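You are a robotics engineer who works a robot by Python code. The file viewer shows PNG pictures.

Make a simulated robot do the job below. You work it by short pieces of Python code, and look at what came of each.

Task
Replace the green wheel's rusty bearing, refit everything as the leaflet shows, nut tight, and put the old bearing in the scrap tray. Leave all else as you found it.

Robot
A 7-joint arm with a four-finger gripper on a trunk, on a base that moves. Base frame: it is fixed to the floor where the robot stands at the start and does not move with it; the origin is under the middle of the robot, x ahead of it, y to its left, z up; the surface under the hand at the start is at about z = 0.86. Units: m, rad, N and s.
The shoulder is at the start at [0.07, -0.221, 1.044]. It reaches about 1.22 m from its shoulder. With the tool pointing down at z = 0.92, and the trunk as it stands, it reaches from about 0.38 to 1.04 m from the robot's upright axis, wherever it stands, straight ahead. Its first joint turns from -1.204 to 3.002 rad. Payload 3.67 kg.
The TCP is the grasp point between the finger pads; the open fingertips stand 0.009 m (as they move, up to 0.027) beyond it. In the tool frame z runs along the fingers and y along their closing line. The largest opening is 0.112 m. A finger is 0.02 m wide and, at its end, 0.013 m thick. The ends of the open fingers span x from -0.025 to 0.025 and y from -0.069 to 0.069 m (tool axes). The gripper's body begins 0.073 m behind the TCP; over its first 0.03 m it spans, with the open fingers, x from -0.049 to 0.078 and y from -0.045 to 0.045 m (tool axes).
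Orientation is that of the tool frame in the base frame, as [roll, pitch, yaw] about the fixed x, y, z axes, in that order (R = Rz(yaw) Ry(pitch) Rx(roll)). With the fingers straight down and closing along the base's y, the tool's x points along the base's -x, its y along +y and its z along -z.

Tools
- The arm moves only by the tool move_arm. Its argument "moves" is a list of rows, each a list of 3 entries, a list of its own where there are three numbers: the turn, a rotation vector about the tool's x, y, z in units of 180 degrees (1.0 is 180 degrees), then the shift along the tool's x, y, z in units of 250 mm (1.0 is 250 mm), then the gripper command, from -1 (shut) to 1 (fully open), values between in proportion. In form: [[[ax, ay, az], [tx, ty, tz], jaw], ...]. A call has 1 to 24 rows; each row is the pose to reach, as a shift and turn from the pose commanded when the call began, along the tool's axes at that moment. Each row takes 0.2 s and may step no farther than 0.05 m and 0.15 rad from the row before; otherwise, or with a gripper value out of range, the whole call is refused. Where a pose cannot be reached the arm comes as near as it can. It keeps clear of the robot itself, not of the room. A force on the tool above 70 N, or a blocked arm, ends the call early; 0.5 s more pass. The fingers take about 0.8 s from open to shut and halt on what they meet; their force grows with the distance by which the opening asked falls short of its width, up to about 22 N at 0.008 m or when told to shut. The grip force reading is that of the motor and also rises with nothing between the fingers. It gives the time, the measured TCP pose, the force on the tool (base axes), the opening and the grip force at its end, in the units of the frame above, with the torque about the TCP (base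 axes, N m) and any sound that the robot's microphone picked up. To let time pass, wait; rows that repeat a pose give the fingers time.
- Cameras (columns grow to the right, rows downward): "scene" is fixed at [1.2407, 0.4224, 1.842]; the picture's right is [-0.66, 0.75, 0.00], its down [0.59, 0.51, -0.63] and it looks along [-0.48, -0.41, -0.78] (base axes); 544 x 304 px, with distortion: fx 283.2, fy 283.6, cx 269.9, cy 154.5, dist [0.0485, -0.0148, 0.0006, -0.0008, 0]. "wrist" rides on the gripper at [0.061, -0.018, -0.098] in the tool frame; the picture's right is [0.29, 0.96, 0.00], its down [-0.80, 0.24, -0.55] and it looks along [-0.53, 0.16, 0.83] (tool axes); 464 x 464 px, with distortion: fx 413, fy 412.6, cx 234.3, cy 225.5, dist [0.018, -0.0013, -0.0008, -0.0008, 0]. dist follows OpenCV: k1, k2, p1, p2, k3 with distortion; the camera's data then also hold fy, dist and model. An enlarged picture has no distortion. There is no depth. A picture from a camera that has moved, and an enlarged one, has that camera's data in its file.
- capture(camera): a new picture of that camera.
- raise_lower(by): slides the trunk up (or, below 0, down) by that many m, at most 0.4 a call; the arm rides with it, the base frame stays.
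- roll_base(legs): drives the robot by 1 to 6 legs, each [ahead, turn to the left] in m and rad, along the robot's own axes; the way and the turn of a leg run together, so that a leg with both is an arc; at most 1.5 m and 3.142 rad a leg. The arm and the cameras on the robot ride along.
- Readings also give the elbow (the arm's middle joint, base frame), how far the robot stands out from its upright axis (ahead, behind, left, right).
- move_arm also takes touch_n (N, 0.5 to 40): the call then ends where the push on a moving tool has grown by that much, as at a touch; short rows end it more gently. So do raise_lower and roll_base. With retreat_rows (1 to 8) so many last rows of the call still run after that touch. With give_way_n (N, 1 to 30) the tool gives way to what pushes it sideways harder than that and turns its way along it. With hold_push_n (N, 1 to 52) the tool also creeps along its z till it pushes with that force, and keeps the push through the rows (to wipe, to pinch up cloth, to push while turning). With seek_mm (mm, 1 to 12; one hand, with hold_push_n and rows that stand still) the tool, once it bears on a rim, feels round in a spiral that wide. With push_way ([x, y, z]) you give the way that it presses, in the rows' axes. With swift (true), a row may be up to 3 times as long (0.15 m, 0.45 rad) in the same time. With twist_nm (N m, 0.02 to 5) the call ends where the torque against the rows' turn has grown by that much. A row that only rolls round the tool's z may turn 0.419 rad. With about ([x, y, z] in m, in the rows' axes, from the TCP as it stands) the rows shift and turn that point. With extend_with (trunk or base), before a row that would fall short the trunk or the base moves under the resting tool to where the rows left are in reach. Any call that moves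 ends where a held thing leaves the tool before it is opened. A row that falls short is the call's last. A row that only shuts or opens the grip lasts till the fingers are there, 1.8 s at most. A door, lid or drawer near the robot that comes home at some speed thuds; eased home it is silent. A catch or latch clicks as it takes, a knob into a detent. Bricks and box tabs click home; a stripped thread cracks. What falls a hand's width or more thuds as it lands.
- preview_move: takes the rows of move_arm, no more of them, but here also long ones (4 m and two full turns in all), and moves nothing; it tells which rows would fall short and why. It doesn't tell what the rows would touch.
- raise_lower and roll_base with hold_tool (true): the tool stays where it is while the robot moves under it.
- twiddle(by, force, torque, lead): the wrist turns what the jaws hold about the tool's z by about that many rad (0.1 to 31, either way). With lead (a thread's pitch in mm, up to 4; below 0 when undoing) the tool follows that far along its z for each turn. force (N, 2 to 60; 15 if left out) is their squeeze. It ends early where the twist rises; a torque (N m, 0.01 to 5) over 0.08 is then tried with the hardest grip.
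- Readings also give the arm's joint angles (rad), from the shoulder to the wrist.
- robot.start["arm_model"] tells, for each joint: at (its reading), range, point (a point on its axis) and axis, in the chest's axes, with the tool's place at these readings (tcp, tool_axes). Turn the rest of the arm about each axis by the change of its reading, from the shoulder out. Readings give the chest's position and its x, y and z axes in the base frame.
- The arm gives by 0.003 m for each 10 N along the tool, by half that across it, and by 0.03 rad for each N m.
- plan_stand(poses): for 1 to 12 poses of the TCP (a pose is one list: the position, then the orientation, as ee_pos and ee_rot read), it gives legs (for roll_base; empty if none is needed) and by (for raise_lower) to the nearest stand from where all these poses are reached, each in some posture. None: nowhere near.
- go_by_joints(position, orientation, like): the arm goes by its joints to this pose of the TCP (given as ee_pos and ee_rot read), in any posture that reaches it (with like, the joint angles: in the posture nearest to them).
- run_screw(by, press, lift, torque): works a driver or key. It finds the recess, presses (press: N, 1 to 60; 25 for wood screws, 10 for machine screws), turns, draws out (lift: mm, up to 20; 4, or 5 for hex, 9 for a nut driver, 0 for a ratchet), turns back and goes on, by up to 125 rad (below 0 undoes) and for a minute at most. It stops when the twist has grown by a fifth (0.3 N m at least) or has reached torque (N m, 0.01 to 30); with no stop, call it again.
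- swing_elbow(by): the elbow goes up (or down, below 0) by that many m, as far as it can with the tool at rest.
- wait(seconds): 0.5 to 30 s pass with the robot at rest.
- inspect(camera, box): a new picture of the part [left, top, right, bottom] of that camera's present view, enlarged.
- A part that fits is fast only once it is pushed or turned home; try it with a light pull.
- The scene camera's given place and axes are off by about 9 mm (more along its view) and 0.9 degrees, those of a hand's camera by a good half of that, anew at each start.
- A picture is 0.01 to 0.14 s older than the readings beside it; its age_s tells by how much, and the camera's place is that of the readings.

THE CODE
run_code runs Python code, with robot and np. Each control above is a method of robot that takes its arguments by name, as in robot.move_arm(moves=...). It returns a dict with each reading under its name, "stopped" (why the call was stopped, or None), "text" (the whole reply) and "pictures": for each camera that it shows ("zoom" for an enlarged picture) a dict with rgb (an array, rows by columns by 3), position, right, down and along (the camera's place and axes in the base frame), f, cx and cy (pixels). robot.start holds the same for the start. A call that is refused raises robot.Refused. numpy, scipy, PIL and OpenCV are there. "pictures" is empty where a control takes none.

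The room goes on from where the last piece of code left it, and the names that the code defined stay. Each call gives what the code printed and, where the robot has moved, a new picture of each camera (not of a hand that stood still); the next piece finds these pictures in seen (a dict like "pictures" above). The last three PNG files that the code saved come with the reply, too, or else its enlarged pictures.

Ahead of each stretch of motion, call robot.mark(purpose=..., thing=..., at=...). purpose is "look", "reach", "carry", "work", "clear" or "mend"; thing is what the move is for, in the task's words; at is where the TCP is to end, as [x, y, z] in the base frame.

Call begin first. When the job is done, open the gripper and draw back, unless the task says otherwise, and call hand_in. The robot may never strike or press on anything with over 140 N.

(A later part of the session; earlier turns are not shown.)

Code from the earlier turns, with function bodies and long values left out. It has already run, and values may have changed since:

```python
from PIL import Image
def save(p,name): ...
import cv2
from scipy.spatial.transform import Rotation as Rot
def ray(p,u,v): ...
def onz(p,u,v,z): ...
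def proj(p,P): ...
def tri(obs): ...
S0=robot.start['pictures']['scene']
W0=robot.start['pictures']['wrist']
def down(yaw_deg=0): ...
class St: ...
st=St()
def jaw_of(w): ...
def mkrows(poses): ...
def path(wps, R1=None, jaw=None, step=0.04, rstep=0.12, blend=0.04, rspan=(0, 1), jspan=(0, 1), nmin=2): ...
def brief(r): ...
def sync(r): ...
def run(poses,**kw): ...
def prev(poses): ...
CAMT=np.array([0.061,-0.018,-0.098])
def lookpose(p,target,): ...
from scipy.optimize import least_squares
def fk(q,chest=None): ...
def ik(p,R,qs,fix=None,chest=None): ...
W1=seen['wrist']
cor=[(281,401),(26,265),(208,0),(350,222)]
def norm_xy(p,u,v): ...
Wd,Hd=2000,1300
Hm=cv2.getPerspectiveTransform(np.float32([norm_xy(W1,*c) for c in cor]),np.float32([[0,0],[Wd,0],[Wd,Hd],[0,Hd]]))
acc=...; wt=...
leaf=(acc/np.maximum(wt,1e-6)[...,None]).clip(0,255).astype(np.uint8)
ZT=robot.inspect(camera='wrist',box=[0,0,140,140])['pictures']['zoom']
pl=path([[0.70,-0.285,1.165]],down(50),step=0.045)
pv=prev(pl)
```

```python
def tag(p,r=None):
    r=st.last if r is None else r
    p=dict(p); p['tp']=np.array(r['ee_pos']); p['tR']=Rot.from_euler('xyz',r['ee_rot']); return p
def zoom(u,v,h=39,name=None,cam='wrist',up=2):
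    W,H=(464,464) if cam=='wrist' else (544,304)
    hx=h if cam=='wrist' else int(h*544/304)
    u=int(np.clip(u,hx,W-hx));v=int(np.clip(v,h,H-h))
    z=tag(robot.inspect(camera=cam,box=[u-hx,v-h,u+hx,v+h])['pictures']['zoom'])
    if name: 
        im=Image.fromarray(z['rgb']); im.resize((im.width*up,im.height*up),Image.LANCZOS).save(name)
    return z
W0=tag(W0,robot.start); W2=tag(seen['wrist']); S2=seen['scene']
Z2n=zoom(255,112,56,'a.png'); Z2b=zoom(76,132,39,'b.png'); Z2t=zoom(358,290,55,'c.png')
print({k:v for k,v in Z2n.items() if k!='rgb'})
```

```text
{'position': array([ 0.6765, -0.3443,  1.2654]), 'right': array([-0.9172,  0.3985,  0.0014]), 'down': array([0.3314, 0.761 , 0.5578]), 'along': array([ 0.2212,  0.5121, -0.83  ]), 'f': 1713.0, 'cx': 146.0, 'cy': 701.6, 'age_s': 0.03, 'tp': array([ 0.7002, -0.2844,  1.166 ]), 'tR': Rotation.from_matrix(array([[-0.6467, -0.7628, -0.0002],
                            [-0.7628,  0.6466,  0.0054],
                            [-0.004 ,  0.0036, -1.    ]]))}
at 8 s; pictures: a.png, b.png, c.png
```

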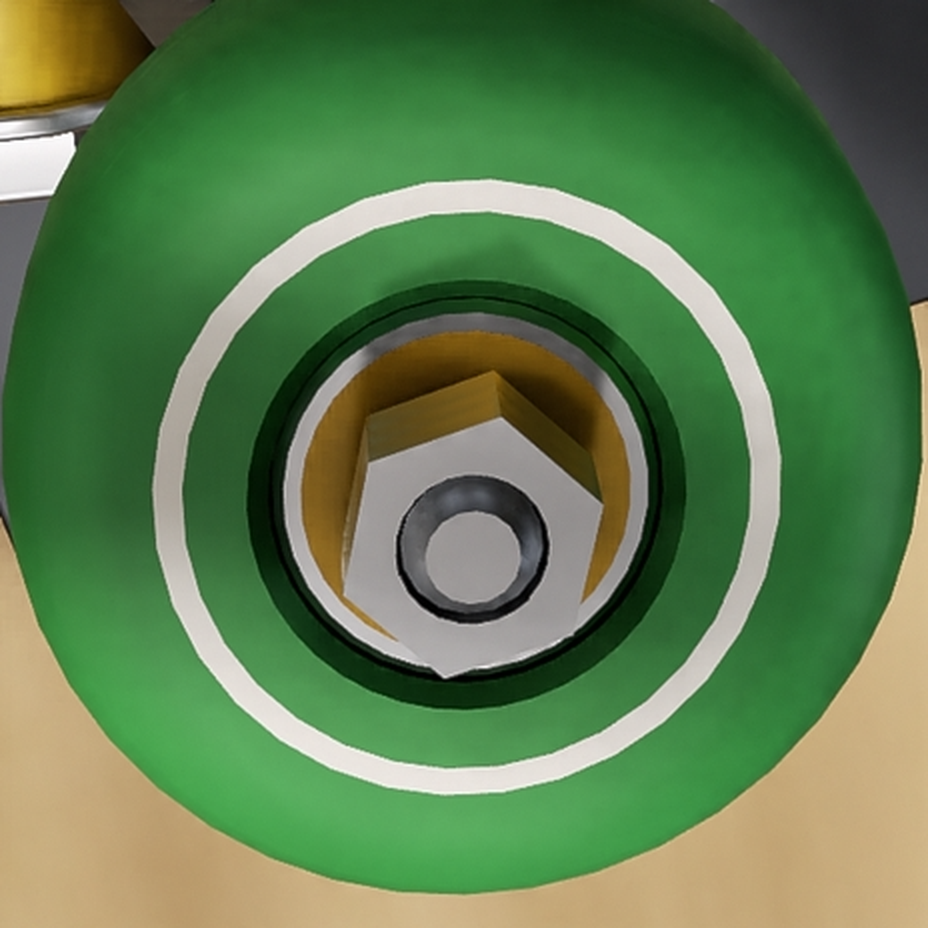

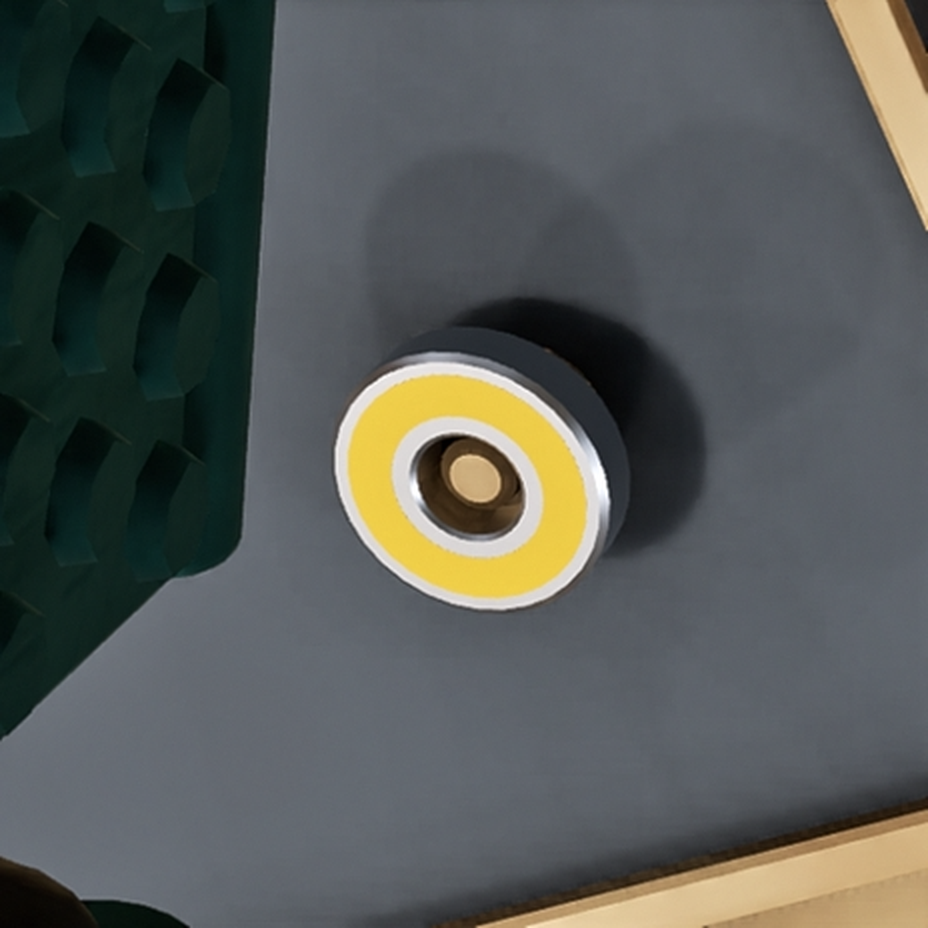

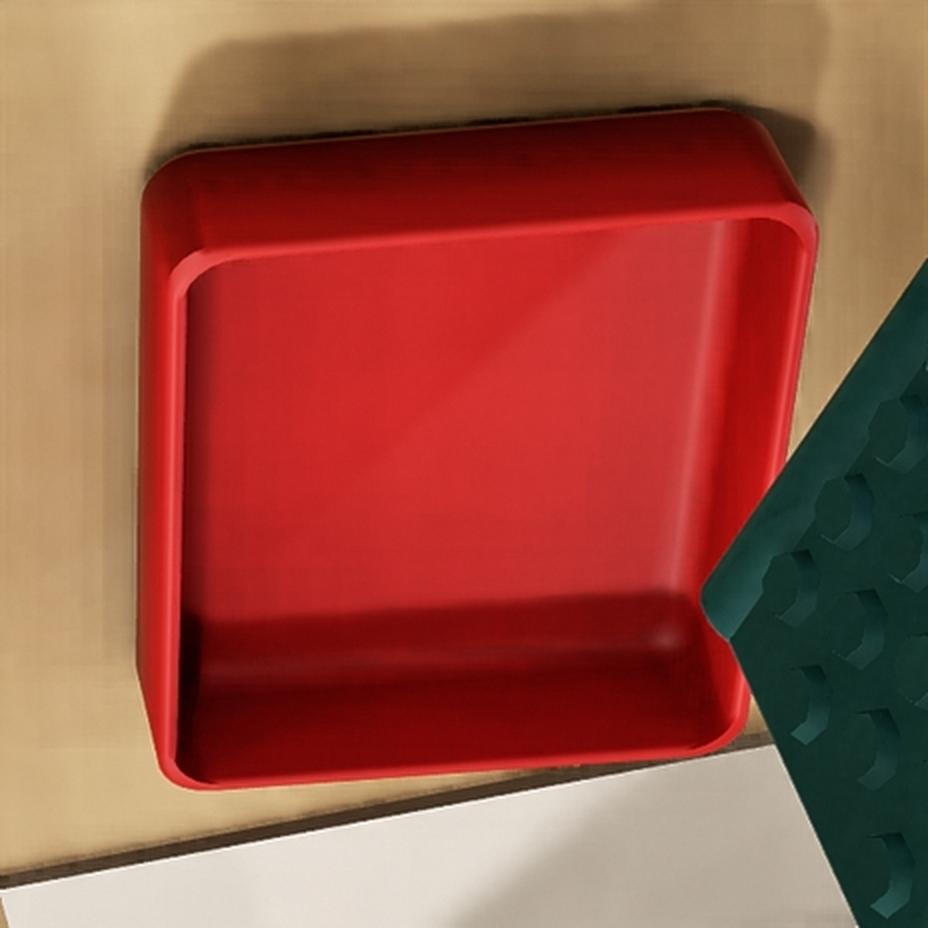

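```python
import os,json
print(sorted(os.listdir('.'))[:25])
im=Image.open(sorted(f for f in os.listdir('.') if 'zoom' in f)[3]); print(im.info)
def U(u,v,up=2): return ((u+.5)/up-.5,(v+.5)/up-.5)
Z0m=dict(W0); Z0m.update(f=834.2,cx=210.2,cy=142.1); [Z0m.pop(k) for k in('fy','dist')]
print('bearing',tri([(Z0m,351,258),(Z2b,*U(468,485))]))
print('nut',tri([(W0,401,281),(Z2n,*U(473,557))]))
print('mat corner',tri([(Z0m,432,226),(W2,140,157)]))
```

```text
['.link', '.mark', '.new', '.shown', 'a.png', 'b.png', 'c.png', 'leaf.png', 'now.json', 'pics', 'printed.txt']
Traceback (most recent call last):
  File "code13", line 4, in <module>
    im=Image.open(sorted(f for f in os.listdir('.') if 'zoom' in f)[3]); print(im.info)
                  ~~~~~~~~~~~~~~~~~~~~~~~~~~~~~~~~~~~~~~~~~~~~~~~~~^^^
IndexError: list index out of range
at 8 s; pictures: none, as the robot has not moved
```

```python
fs=sorted(os.listdir('pics')); print(fs[:12])
for f in fs[:9]:
    im=Image.open('pics/'+f); print(f,im.size,im.info)
def U(u,v,up=2): return ((u+.5)/up-.5,(v+.5)/up-.5)
Z0m=dict(W0); Z0m.update(f=834.2,cx=210.2,cy=142.1); [Z0m.pop(k) for k in('fy','dist')]
print('bearing',tri([(Z0m,351,258),(Z2b,*U(468,485))]))
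print('nut',tri([(W0,401,281),(Z2n,*U(473,557))]))
print('mat corner',tri([(Z0m,432,226),(W2,140,157)]))
```

```text
['000_scene.json', '000_scene.png', '000_wrist.json', '000_wrist.png', '001_scene.json', '001_scene.png', '001_wrist.json', '001_wrist.png', '002_zoom.json', '002_zoom.png', '003_zoom.json', '003_zoom.png']
Traceback (most recent call last):
  File "code14", line 4, in <module>
    im=Image.open('pics/'+f); print(f,im.size,im.info)
PIL.UnidentifiedImageError: cannot identify image file 'pics/000_scene.json'
at 8 s; pictures: none, as the robot has not moved
```

```python
print(fs[:24])
for f in fs[:22]:
    if f.endswith('zoom.json'): print(f,open('pics/'+f).read()[:300])
def U(u,v,up=2): return ((u+.5)/up-.5,(v+.5)/up-.5)
Z0m=dict(W0); Z0m.update(f=834.2,cx=210.2,cy=142.1); [Z0m.pop(k) for k in('fy','dist')]
print('bearing',tri([(Z0m,351,258),(Z2b,*U(468,485))]))
print('nut',tri([(W0,401,281),(Z2n,*U(473,557))]))
print('mat corner',tri([(Z0m,432,226),(W2,140,157)]))
```

```text
['000_scene.json', '000_scene.png', '000_wrist.json', '000_wrist.png', '001_scene.json', '001_scene.png', '001_wrist.json', '001_wrist.png', '002_zoom.json', '002_zoom.png', '003_zoom.json', '003_zoom.png', '004_zoom.json', '004_zoom.png', '005_zoom.json', '005_zoom.png', '006_zoom.json', '006_zoom.png', '007_scene.json', '007_scene.png', '009_scene.json', '009_scene.png', '009_wrist.json', '009_wrist.png']
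002_zoom.json {"position": [1.2407, 0.4224, 1.842], "right": [-0.6558, 0.7549, 0.0], "down": [0.5854, 0.5086, -0.6314], "along": [-0.4766, -0.414, -0.7755], "f": 872.6, "cx": 500.3, "cy": 182.7, "age_s": 0.067}
003_zoom.json {"position": [1.2407, 0.4224, 1.842], "right": [-0.6558, 0.7549, 0.0], "down": [0.5854, 0.5086, -0.6314], "along": [-0.4766, -0.414, -0.7755], "f": 1454.6, "cx": 501.5, "cy": 289.2, "age_s": 0.067}
004_zoom.json {"position": [1.2407, 0.4224, 1.842], "right": [-0.6558, 0.7549, 0.0], "down": [0.5854, 0.5086, -0.6314], "along": [-0.4766, -0.414, -0.7755], "f": 572.7, "cx": 122.0, "cy": 9.0, "age_s": 0.067}
005_zoom.json {"position": [0.5083, -0.4833, 1.3577], "right": [-0.2882, 0.9576, 0.0014], "down": [0.7971, 0.2392, 0.5545], "along": [0.5307, 0.1608, -0.8322], "f": 834.2, "cx": 210.2, "cy": 142.1, "age_s": 0.035}
006_zoom.json {"position": [0.5083, -0.4833, 1.3577], "right": [-0.2882, 0.9576, 0.0014], "down": [0.7971, 0.2392, 0.5545], "along": [0.5307, 0.1608, -0.8322], "f": 1596.8, "cx": -368.5, "cy": 98.6, "age_s": 0.035}
bearing (array([ 0.8621, -0.2718,  0.9079]), [0.0007, 0.0007])
nut (array([ 0.6922, -0.2812,  1.0916]), [0.0013, 0.0013])
mat corner (array([ 0.8229, -0.2268,  0.9024]), [0.0018, 0.0018])
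at 8 s; pictures: none, as the robot has not moved
```

```python
def camtool(p):
    Ri=p['tR'].inv(); return Ri.apply(p['position']-p['tp']), Ri.as_matrix()@np.array([p['right'],p['down'],p['along']]).T
print(camtool(W0)); print(camtool(W2))
img=cv2.resize(W2['rgb'],None,fx=3,fy=3,interpolation=cv2.INTER_CUBIC)
for x in(-.025,-.005,.005,.025):
    for y in(-.056,.056):
        uv=proj(W2,W2['tp']+W2['tR'].apply([x,y,0.009])); print(x,y,uv); cv2.circle(img,tuple(int(a) for a in (uv*3+1)),4,(255,0,255),-1)
Image.fromarray(img).save('a.png')
ZfL=zoom(100,150,100,'b.png'); ZfR=zoom(404,260,60,'c.png')
```

```text
(array([ 0.0574, -0.0173, -0.0993]), array([[ 0.2888, -0.7975, -0.5298],
       [ 0.9574,  0.24  ,  0.1606],
       [-0.0011, -0.5536,  0.8328]]))
(array([ 0.0606, -0.0203, -0.0997]), array([[ 0.2891, -0.797 , -0.5303],
       [ 0.9573,  0.2413,  0.1594],
       [ 0.0009, -0.5538,  0.8327]]))
-0.025 -0.056 [ 46.8494 223.5876]
-0.025 0.056 [369.3994 299.259 ]
-0.005 -0.056 [ 50.209  168.1845]
-0.005 0.056 [397.2903 257.0461]
0.005 -0.056 [ 52.0679 136.5784]
0.005 0.056 [412.9616 233.3802]
0.025 -0.056 [56.2152 63.412 ]
0.025 0.056 [448.5759 179.7326]
at 8 s; pictures: a.png, b.png, c.png
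```

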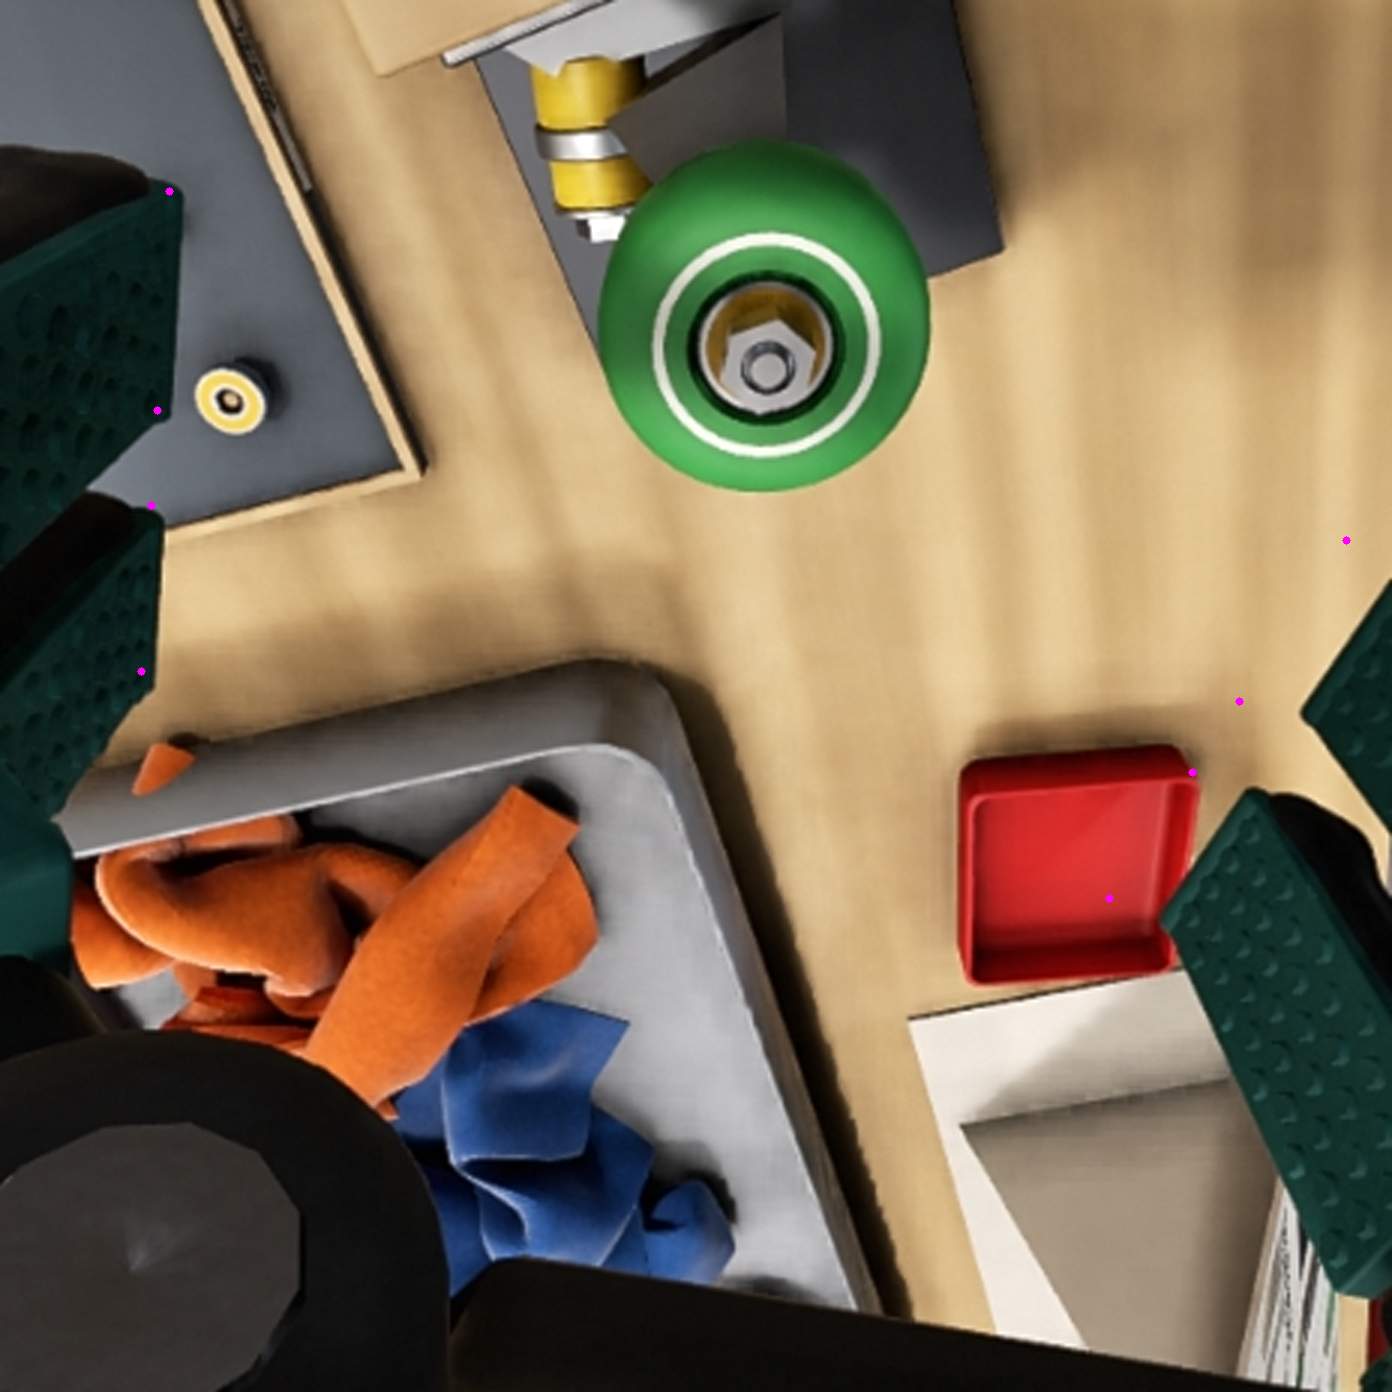

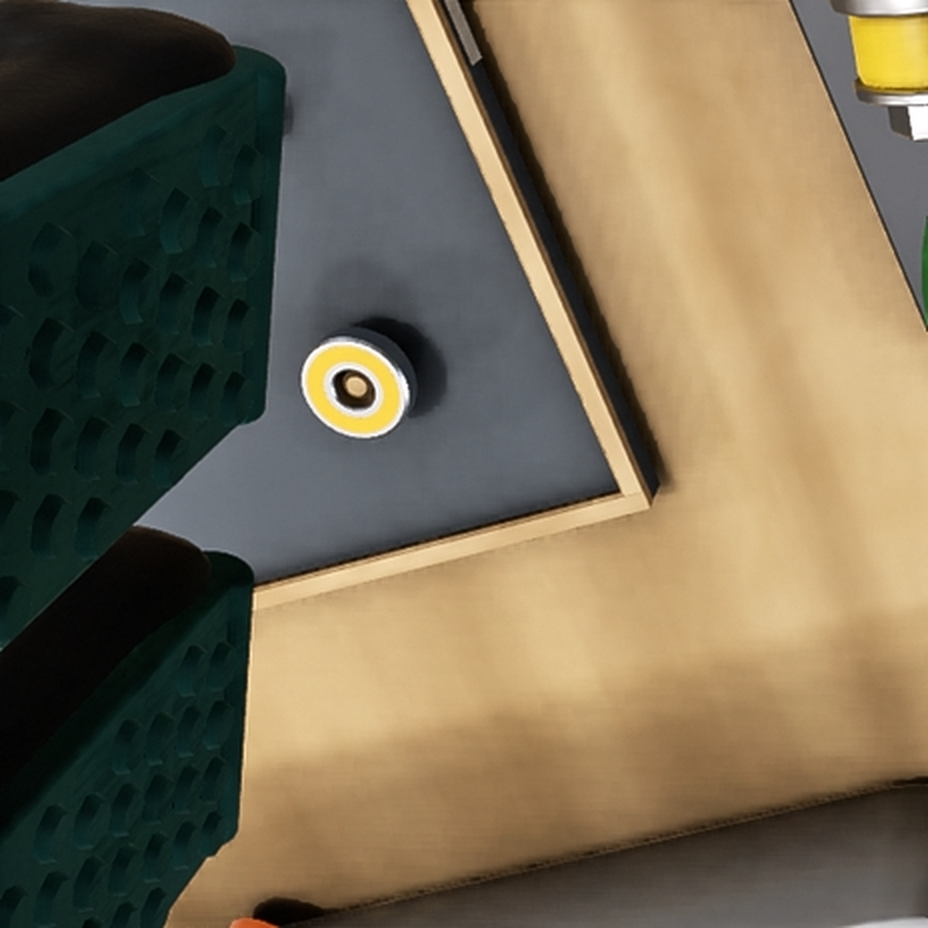

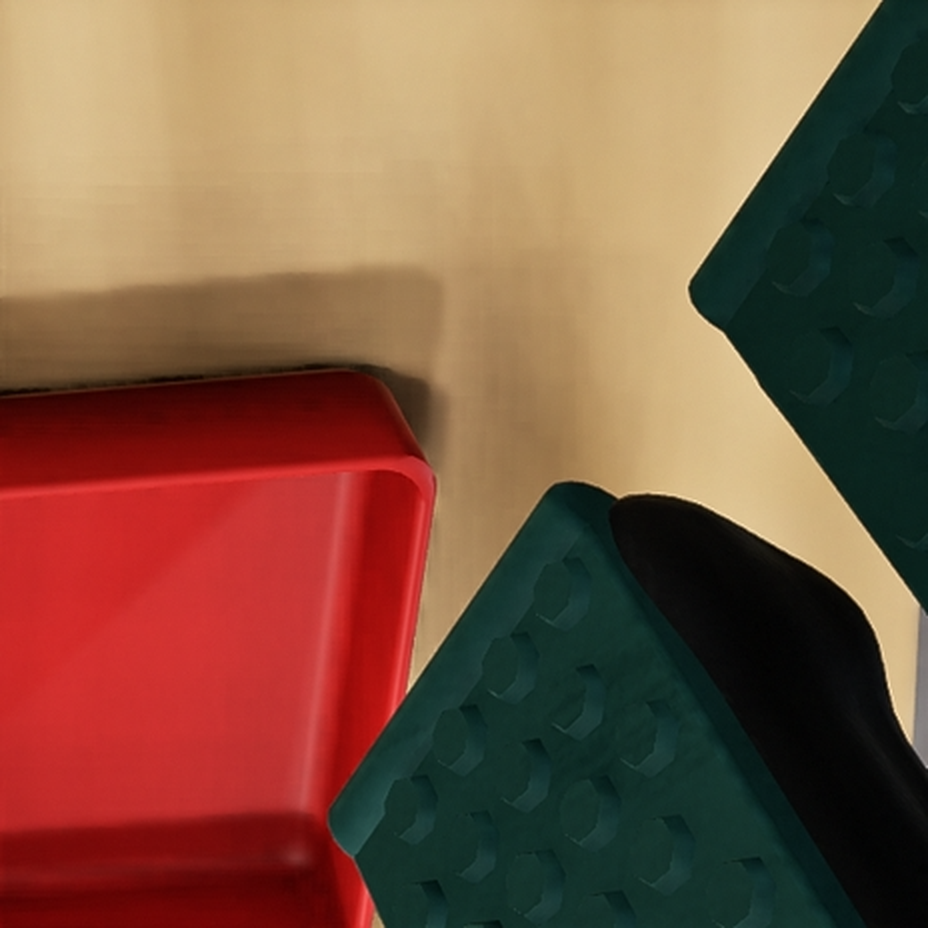

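```python
r1=dict(ee_pos=[0.5003,0.0895,1.2205],ee_rot=[3.05,0.311,-2.562]); W1=tag(W1,r1); ZT=tag(ZT,r1)
print(camtool(W1))
Z0n=dict(Z0m); Z0n.update(f=1596.8,cx=-368.5,cy=98.6); Z0n['rgb']=np.array(Image.open('pics/006_zoom.png').convert('RGB')); Z0m['rgb']=np.array(Image.open('pics/005_zoom.png').convert('RGB'))
def big(p,name,up=2): im=Image.fromarray(p['rgb']); im.resize((im.width*up,im.height*up),Image.LANCZOS).save(name)
big(Z0n,'a.png'); big(Z0m,'b.png',3); big(W0,'c.png',3)
```

```text
(array([ 0.0595, -0.0186, -0.0975]), array([[ 0.2884, -0.797 , -0.5308],
       [ 0.9576,  0.238 ,  0.163 ],
       [-0.0036, -0.5553,  0.8317]]))
at 8 s; pictures: a.png, b.png, c.png
```

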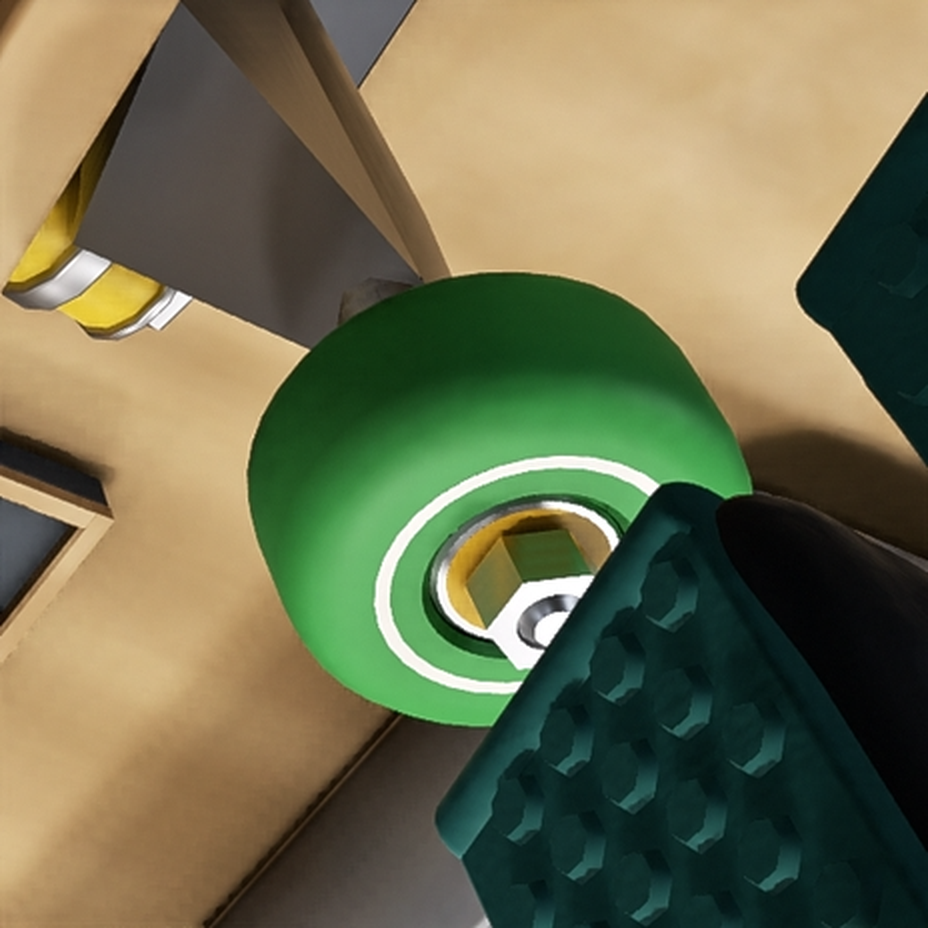

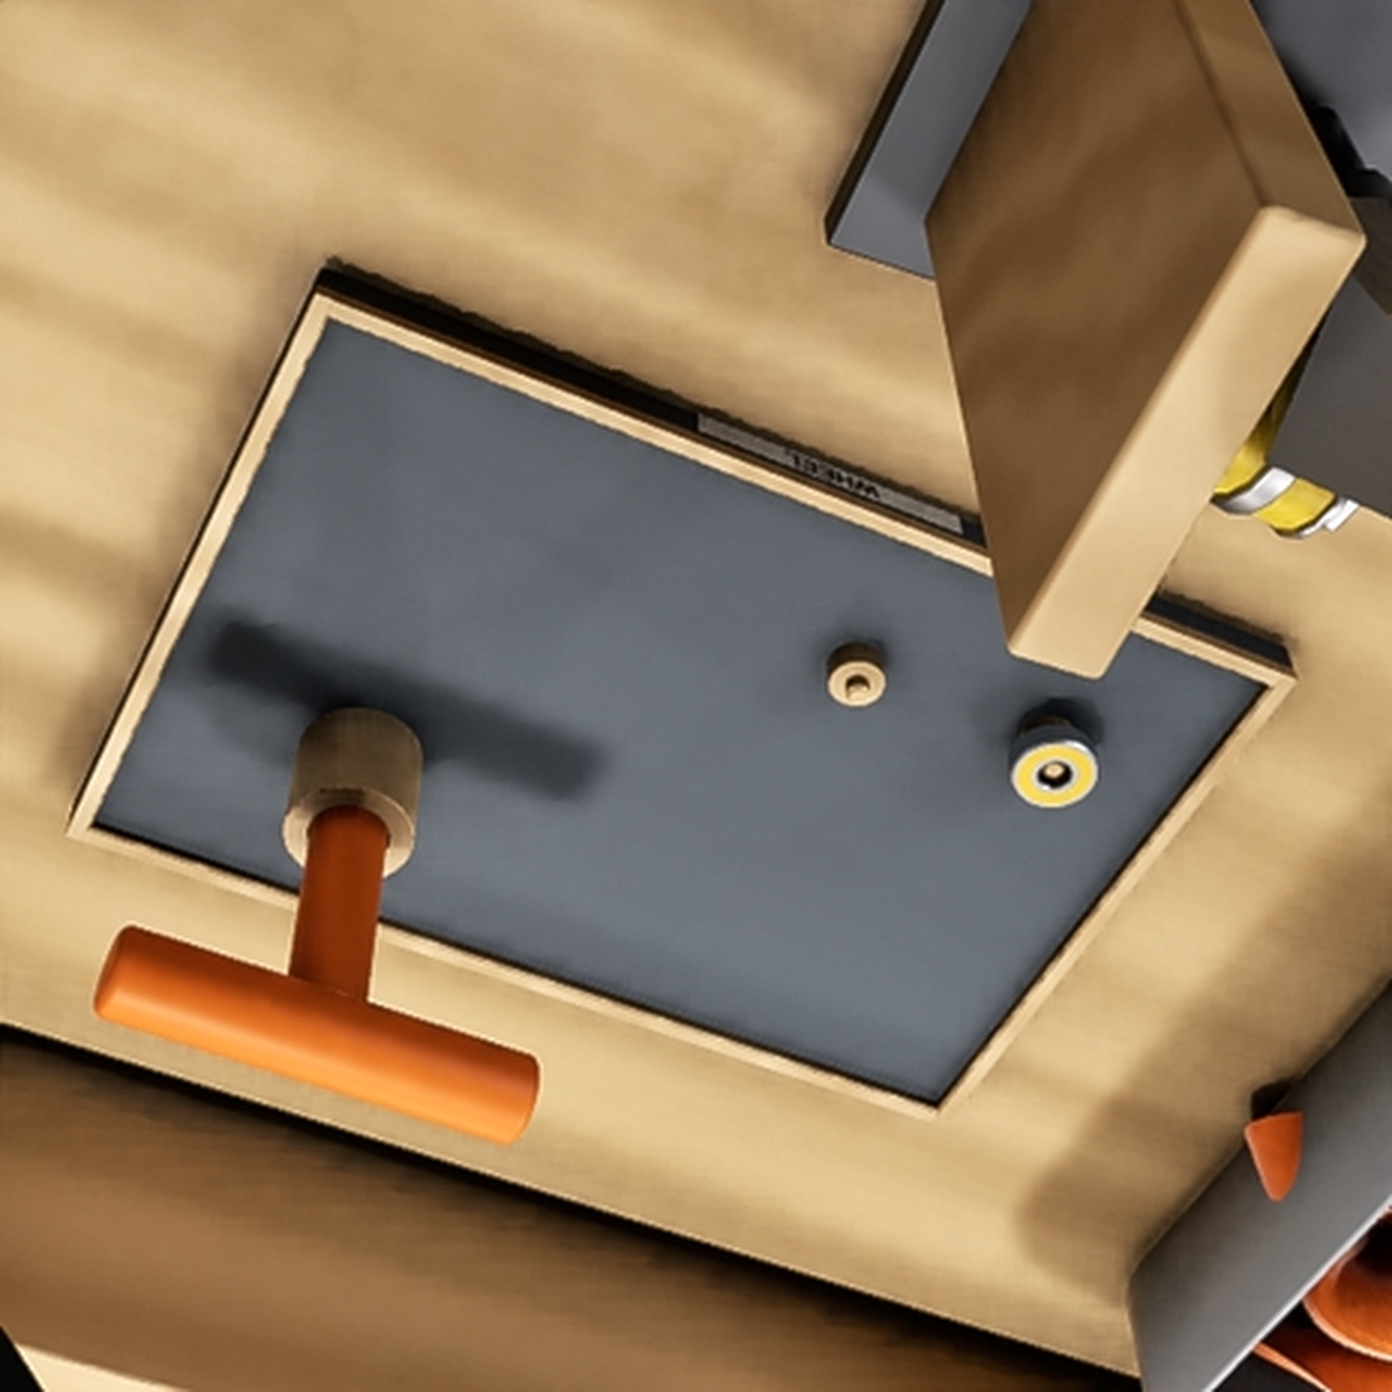

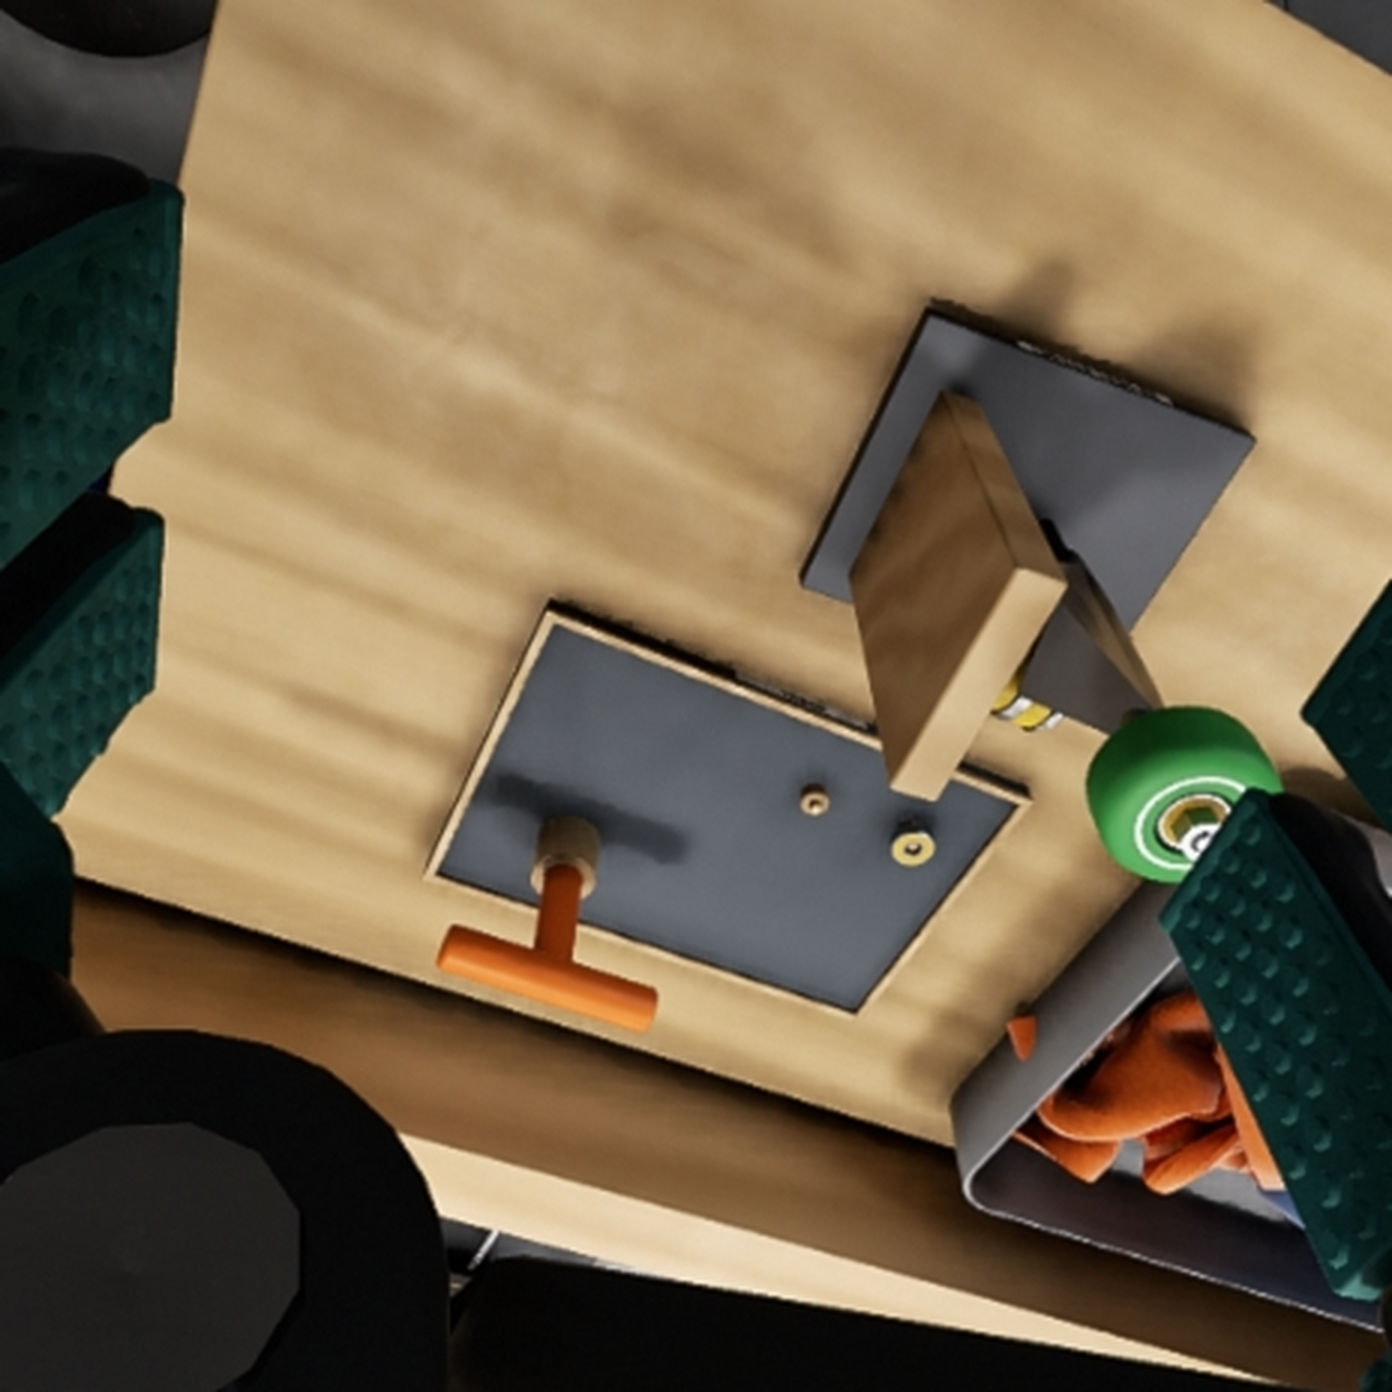

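```python
Z0s=dict(S0); Z0s.update(f=872.6,cx=500.3,cy=182.7); [Z0s.pop(k) for k in('fy','dist')]
OBS={ 'axle':[(Z0n,*U(557,630)),(Z2n,*U(473,557)),(Z0s,361,41)],
 'nutA':[(Z0n,*U(521,582)),(Z2n,*U(501,416))],'nutB':[(Z0n,*U(486,630)),(Z2n,*U(369,461))],
 'bear':[(Z0m,*U(1053,774,3)),(Z2b,*U(468,485)),(Z0s,284,214.5)],
 'matA':[(Z0n,*U(114,518)),(ZfL,*U(651,509)),(Z0s,331,225)],
 'matB':[(Z0m,*U(316,294,3)),(Z0s,236,118.5)],'matC':[(Z0m,*U(66,833,3)),(Z0s,125.5,176.5)],'matD':[(Z0m,*U(938,1117,3)),(Z0s,213,294)],
 'plateA':[(W0,*U(1256,439,3)),(W2,*U(1004,248,3)),(Z0s,436,145)],
 'board':[(Z0m,*U(1102,680,3)),(W2,*U(381,77,3))],
 'leafA':[(ZT,240,288),(W2,*U(909,1019,3)),(S0,*U(859,622,3))],
 'peg':[(Z0m,*U(856,682,3)),(Z0s,264.3,194)],
 'Tmid':[(Z0m,*U(318,1035,3)),(Z0s,161,138)],
 'TA':[(Z0m,*U(112,970,3)),(Z0s,144,118)],'TB':[(Z0m,*U(524,1100,3)),(Z0s,178,158.5)],
}
FING=[([.025,-.056,.009],61,64),([.005,-.056,.009],56.5,138),([-.005,-.056,.009],54,171),([-.025,-.056,.009],51,228),([-.025,.056,.009],386.5,305),([-.005,.056,.009],416,262.5),([.005,.056,.009],433,237.5)]
Rm0=Rot.from_matrix(np.array([[0.2888,-0.7972,-0.5303],[0.9574,0.24,0.161],[0,-0.554,0.8325]]))
def cal(p,x=None,mode=None):
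    x=HE if x is None else x; mode=MODE if mode is None else mode
    q=dict(p); Rg=np.array([p['right'],p['down'],p['along']]).T
    if abs(p['position'][2]-1.842)<1e-6 : Rc=Rg@Rot.from_rotvec(x[9:12]).as_matrix(); c=p['position']+x[6:9]
    elif mode=='ee': Rc=(p['tR']*Rm0*Rot.from_rotvec(x[3:6])).as_matrix(); c=p['tp']+p['tR'].apply(CAMT+x[:3])
    else: Rc=Rg@Rot.from_rotvec(x[3:6]).as_matrix(); c=p['position']+Rg@Rm0.inv().apply(x[:3])
    q.update(position=c,right=Rc[:,0],down=Rc[:,1],along=Rc[:,2]); return q
def nxy(p,u,v):
    o,d=ray(p,u,v); Rg=np.array([p['right'],p['down'],p['along']]).T; d=np.linalg.solve(Rg,d); return d[:2]/d[2]
def BA(mode,fs=3.,show=True):
    names=list(OBS); X0=np.concatenate([tri(OBS[n])[0] for n in names])
    ob=[(i,p,nxy(p,u,v)) for i,n in enumerate(names) for p,u,v in OBS[n]]; fo=[(np.array(P),nxy(W2,u,v)) for P,u,v in FING]
    def f(z):
        x=z[:12];X=z[12:].reshape(-1,3);e=[];cc={}
        for i,p,m in ob:
            if id(p) not in cc: cc[id(p)]=cal(p,x,mode)
            q=cc[id(p)];d=X[i]-q['position'];zz=d@q['along']
            e+=list((np.array([d@q['right'],d@q['down']])-m*zz)/np.hypot(0.0004,0.0015*zz))
        Rc=Rm0*Rot.from_rotvec(x[3:6])
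        for P,m in fo:
            d=Rc.inv().apply(P-CAMT-x[:3]); e+=list((d[:2]/d[2]-m)*413/fs)
        return np.r_[e,x[:3]/.004,x[3:6]/.008,x[6:9]/.008,x[9:12]/.012]
    s=least_squares(f,np.r_[np.zeros(12),X0]); P=dict(zip(names,s.x[12:].reshape(-1,3)))
    sd=np.sqrt(np.diag(np.linalg.inv(s.jac.T@s.jac)))
    print(mode,'cost',round(s.cost,1),'n',len(s.fun)-len(s.x),'x',s.x[:12],'\n sd',sd[:6])
    if show:
        for k,n in enumerate(names): print('  ',n,P[n],sd[12+3*k:15+3*k],np.round([np.hypot(*s.fun[2*j:2*j+2]) for j,o in enumerate(ob) if o[0]==k],1))
    return s.x[:12],P
MODE='ee'; HE,PT=BA('ee'); _=BA('cam'); _=BA('ee',300,False); _=BA('cam',300,False)
```

```text
ee cost 6.6 n 39 x [-0.0032 -0.0053  0.0034  0.0018 -0.0005  0.0044 -0.0069 -0.0075 -0.0062  0.0062  0.0106 -0.0136] 
 sd [0.0006 0.0005 0.0006 0.0028 0.002  0.0023]
   axle [ 0.6974 -0.2791  1.0783] [0.0006 0.0007 0.0017] [0.5 0.3 0.8]
   nutA [ 0.6931 -0.2856  1.0774] [0.0006 0.0008 0.0018] [0. 0.]
   nutB [ 0.7005 -0.2862  1.0777] [0.0007 0.0008 0.0019] [0.2 0.1]
   bear [ 0.8739 -0.27    0.8864] [0.0015 0.001  0.0025] [0.8 0.6 0.3]
   matA [ 0.8377 -0.2182  0.8735] [0.0013 0.0011 0.0025] [0.2 0.2 0.1]
   matB [ 0.7988 -0.4747  0.8737] [0.002  0.0012 0.0033] [0.1 0.2]
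   matC [ 0.9749 -0.5013  0.8729] [0.0025 0.0015 0.0031] [0.2 0.4]
   matD [ 1.0126 -0.248   0.8733] [0.002  0.0016 0.0027] [0. 0.]
   plateA [ 0.6361 -0.2132  0.8738] [0.0008 0.0009 0.0025] [0.3 0.3 0.2]
   board [ 0.7439 -0.3352  1.0241] [0.001  0.0006 0.0022] [0. 0.]
   leafA [0.7754 0.117  0.8637] [0.0011 0.0012 0.002 ] [0.4 0.3 0.6]
   peg [ 0.8658 -0.3246  0.8788] [0.0018 0.0013 0.0027] [0. 0.]
   Tmid [ 0.9296 -0.4356  0.9651] [0.0022 0.0013 0.0025] [0. 0.]
   TA [ 0.923  -0.483   0.9648] [0.0024 0.0013 0.0026] [0.2 0.5]
   TB [ 0.9362 -0.3867  0.9661] [0.0021 0.0013 0.0024] [0.3 0.5]
cam cost 6.2 n 39 x [-0.0029 -0.0047  0.0035 -0.0003 -0.0059  0.001  -0.0038 -0.0049 -0.0024  0.0052  0.0082 -0.0117] 
 sd [0.0006 0.0005 0.0006 0.0027 0.002  0.0023]
   axle [ 0.7002 -0.2805  1.0803] [0.0006 0.0007 0.0017] [0.9 0.7 1.3]
   nutA [ 0.6957 -0.2874  1.0804] [0.0006 0.0008 0.0018] [0. 0.]
   nutB [ 0.703  -0.288   1.0807] [0.0007 0.0008 0.0019] [0.2 0.1]
   bear [ 0.8788 -0.2713  0.8877] [0.0015 0.001  0.0025] [0.7 0.5 0.3]
   matA [ 0.8426 -0.2194  0.8744] [0.0013 0.0011 0.0026] [0.3 0.2 0.2]
   matB [ 0.8035 -0.4759  0.8756] [0.002  0.0012 0.0033] [0.1 0.2]
   matC [ 0.9799 -0.5025  0.8753] [0.0025 0.0015 0.0031] [0.2 0.3]
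   matD [ 1.0176 -0.2492  0.8745] [0.002  0.0016 0.0027] [0.  0.1]
   plateA [ 0.6405 -0.2147  0.8746] [0.0008 0.0009 0.0025] [0.1 0.2 0.4]
   board [ 0.7467 -0.3367  1.0273] [0.001  0.0006 0.0022] [0.1 0. ]
   leafA [0.7799 0.1177 0.8633] [0.0011 0.0012 0.002 ] [0.2 0.3 0.2]
   peg [ 0.8705 -0.3257  0.8802] [0.0018 0.0013 0.0027] [0. 0.]
   Tmid [ 0.9342 -0.4364  0.9673] [0.0022 0.0013 0.0025] [0.1 0.2]
   TA [ 0.9276 -0.4838  0.9671] [0.0024 0.0013 0.0026] [0.3 0.7]
   TB [ 0.9407 -0.3875  0.9681] [0.0021 0.0013 0.0024] [0.4 0.7]
ee cost 5.1 n 39 x [-0.0028 -0.0028 -0.0001  0.0024 -0.0021  0.0023 -0.0078 -0.0072 -0.0054  0.0085  0.0109 -0.0133] 
 sd [0.0017 0.0023 0.0036 0.0032 0.0043 0.0029]
cam cost 5.2 n 39 x [-0.004  -0.0047  0.0003  0.0003 -0.0033 -0.0003 -0.0042 -0.0041 -0.0013  0.0067  0.0079 -0.0136] 
 sd [0.0017 0.0023 0.0037 0.0032 0.0042 0.0029]
at 8 s; pictures: none, as the robot has not moved
```

```python
robot.mark(purpose='reach',thing='T-wrench',at=[0.93,-0.435,0.967])
r=run(path([[0.90,-0.415,1.13],[0.93,-0.435,1.03]],down(82),jaw=jaw_of(0.056),blend=0.08))
```

```text
t 10.7 pos [ 0.9301 -0.4346  1.0284] rot [ 3.138  0.003 -1.708] F [0.5, -0.2, -0.2] M [0.05, 0.02, 0.01] w 0.0569 gf 0.0 stopped: None
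 q [2.105, 0.642, 0.913, 1.012, -1.047, -1.545, -1.211] elbow [0.4543, -0.5097, 1.2468] chest [0.0018, -0.0012, 1.0434]
  > joints allow a turn about the tool's z of: [5.061, -1.745]
at 11 s; pictures: scene, wrist
```

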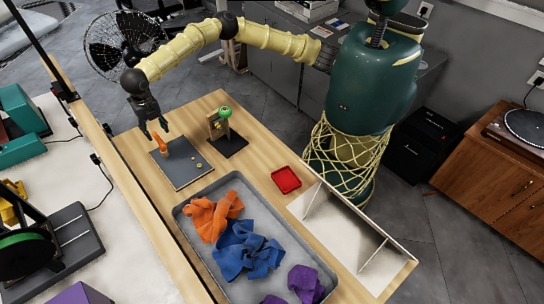

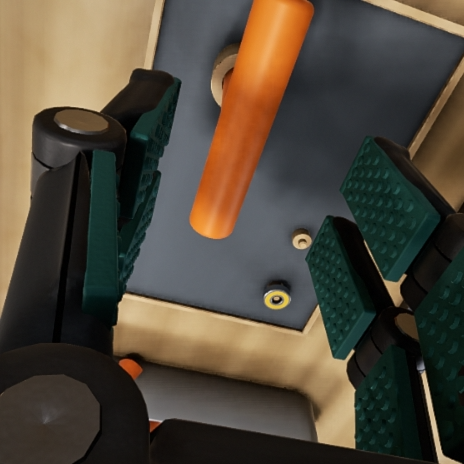

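```python
W3=tag(seen['wrist']); S3=seen['scene']; print(camtool(W3))
big(W3,'a.png',3); Z3p=zoom(295,280,62,'b.png'); Z3s=zoom(160,135,28,'c.png','scene')
```

```text
(array([ 0.0617, -0.0199, -0.1002]), array([[ 0.2873, -0.7971, -0.5313],
       [ 0.9579,  0.2391,  0.1592],
       [ 0.0001, -0.5547,  0.8321]]))
at 11 s; pictures: a.png, b.png, c.png
```

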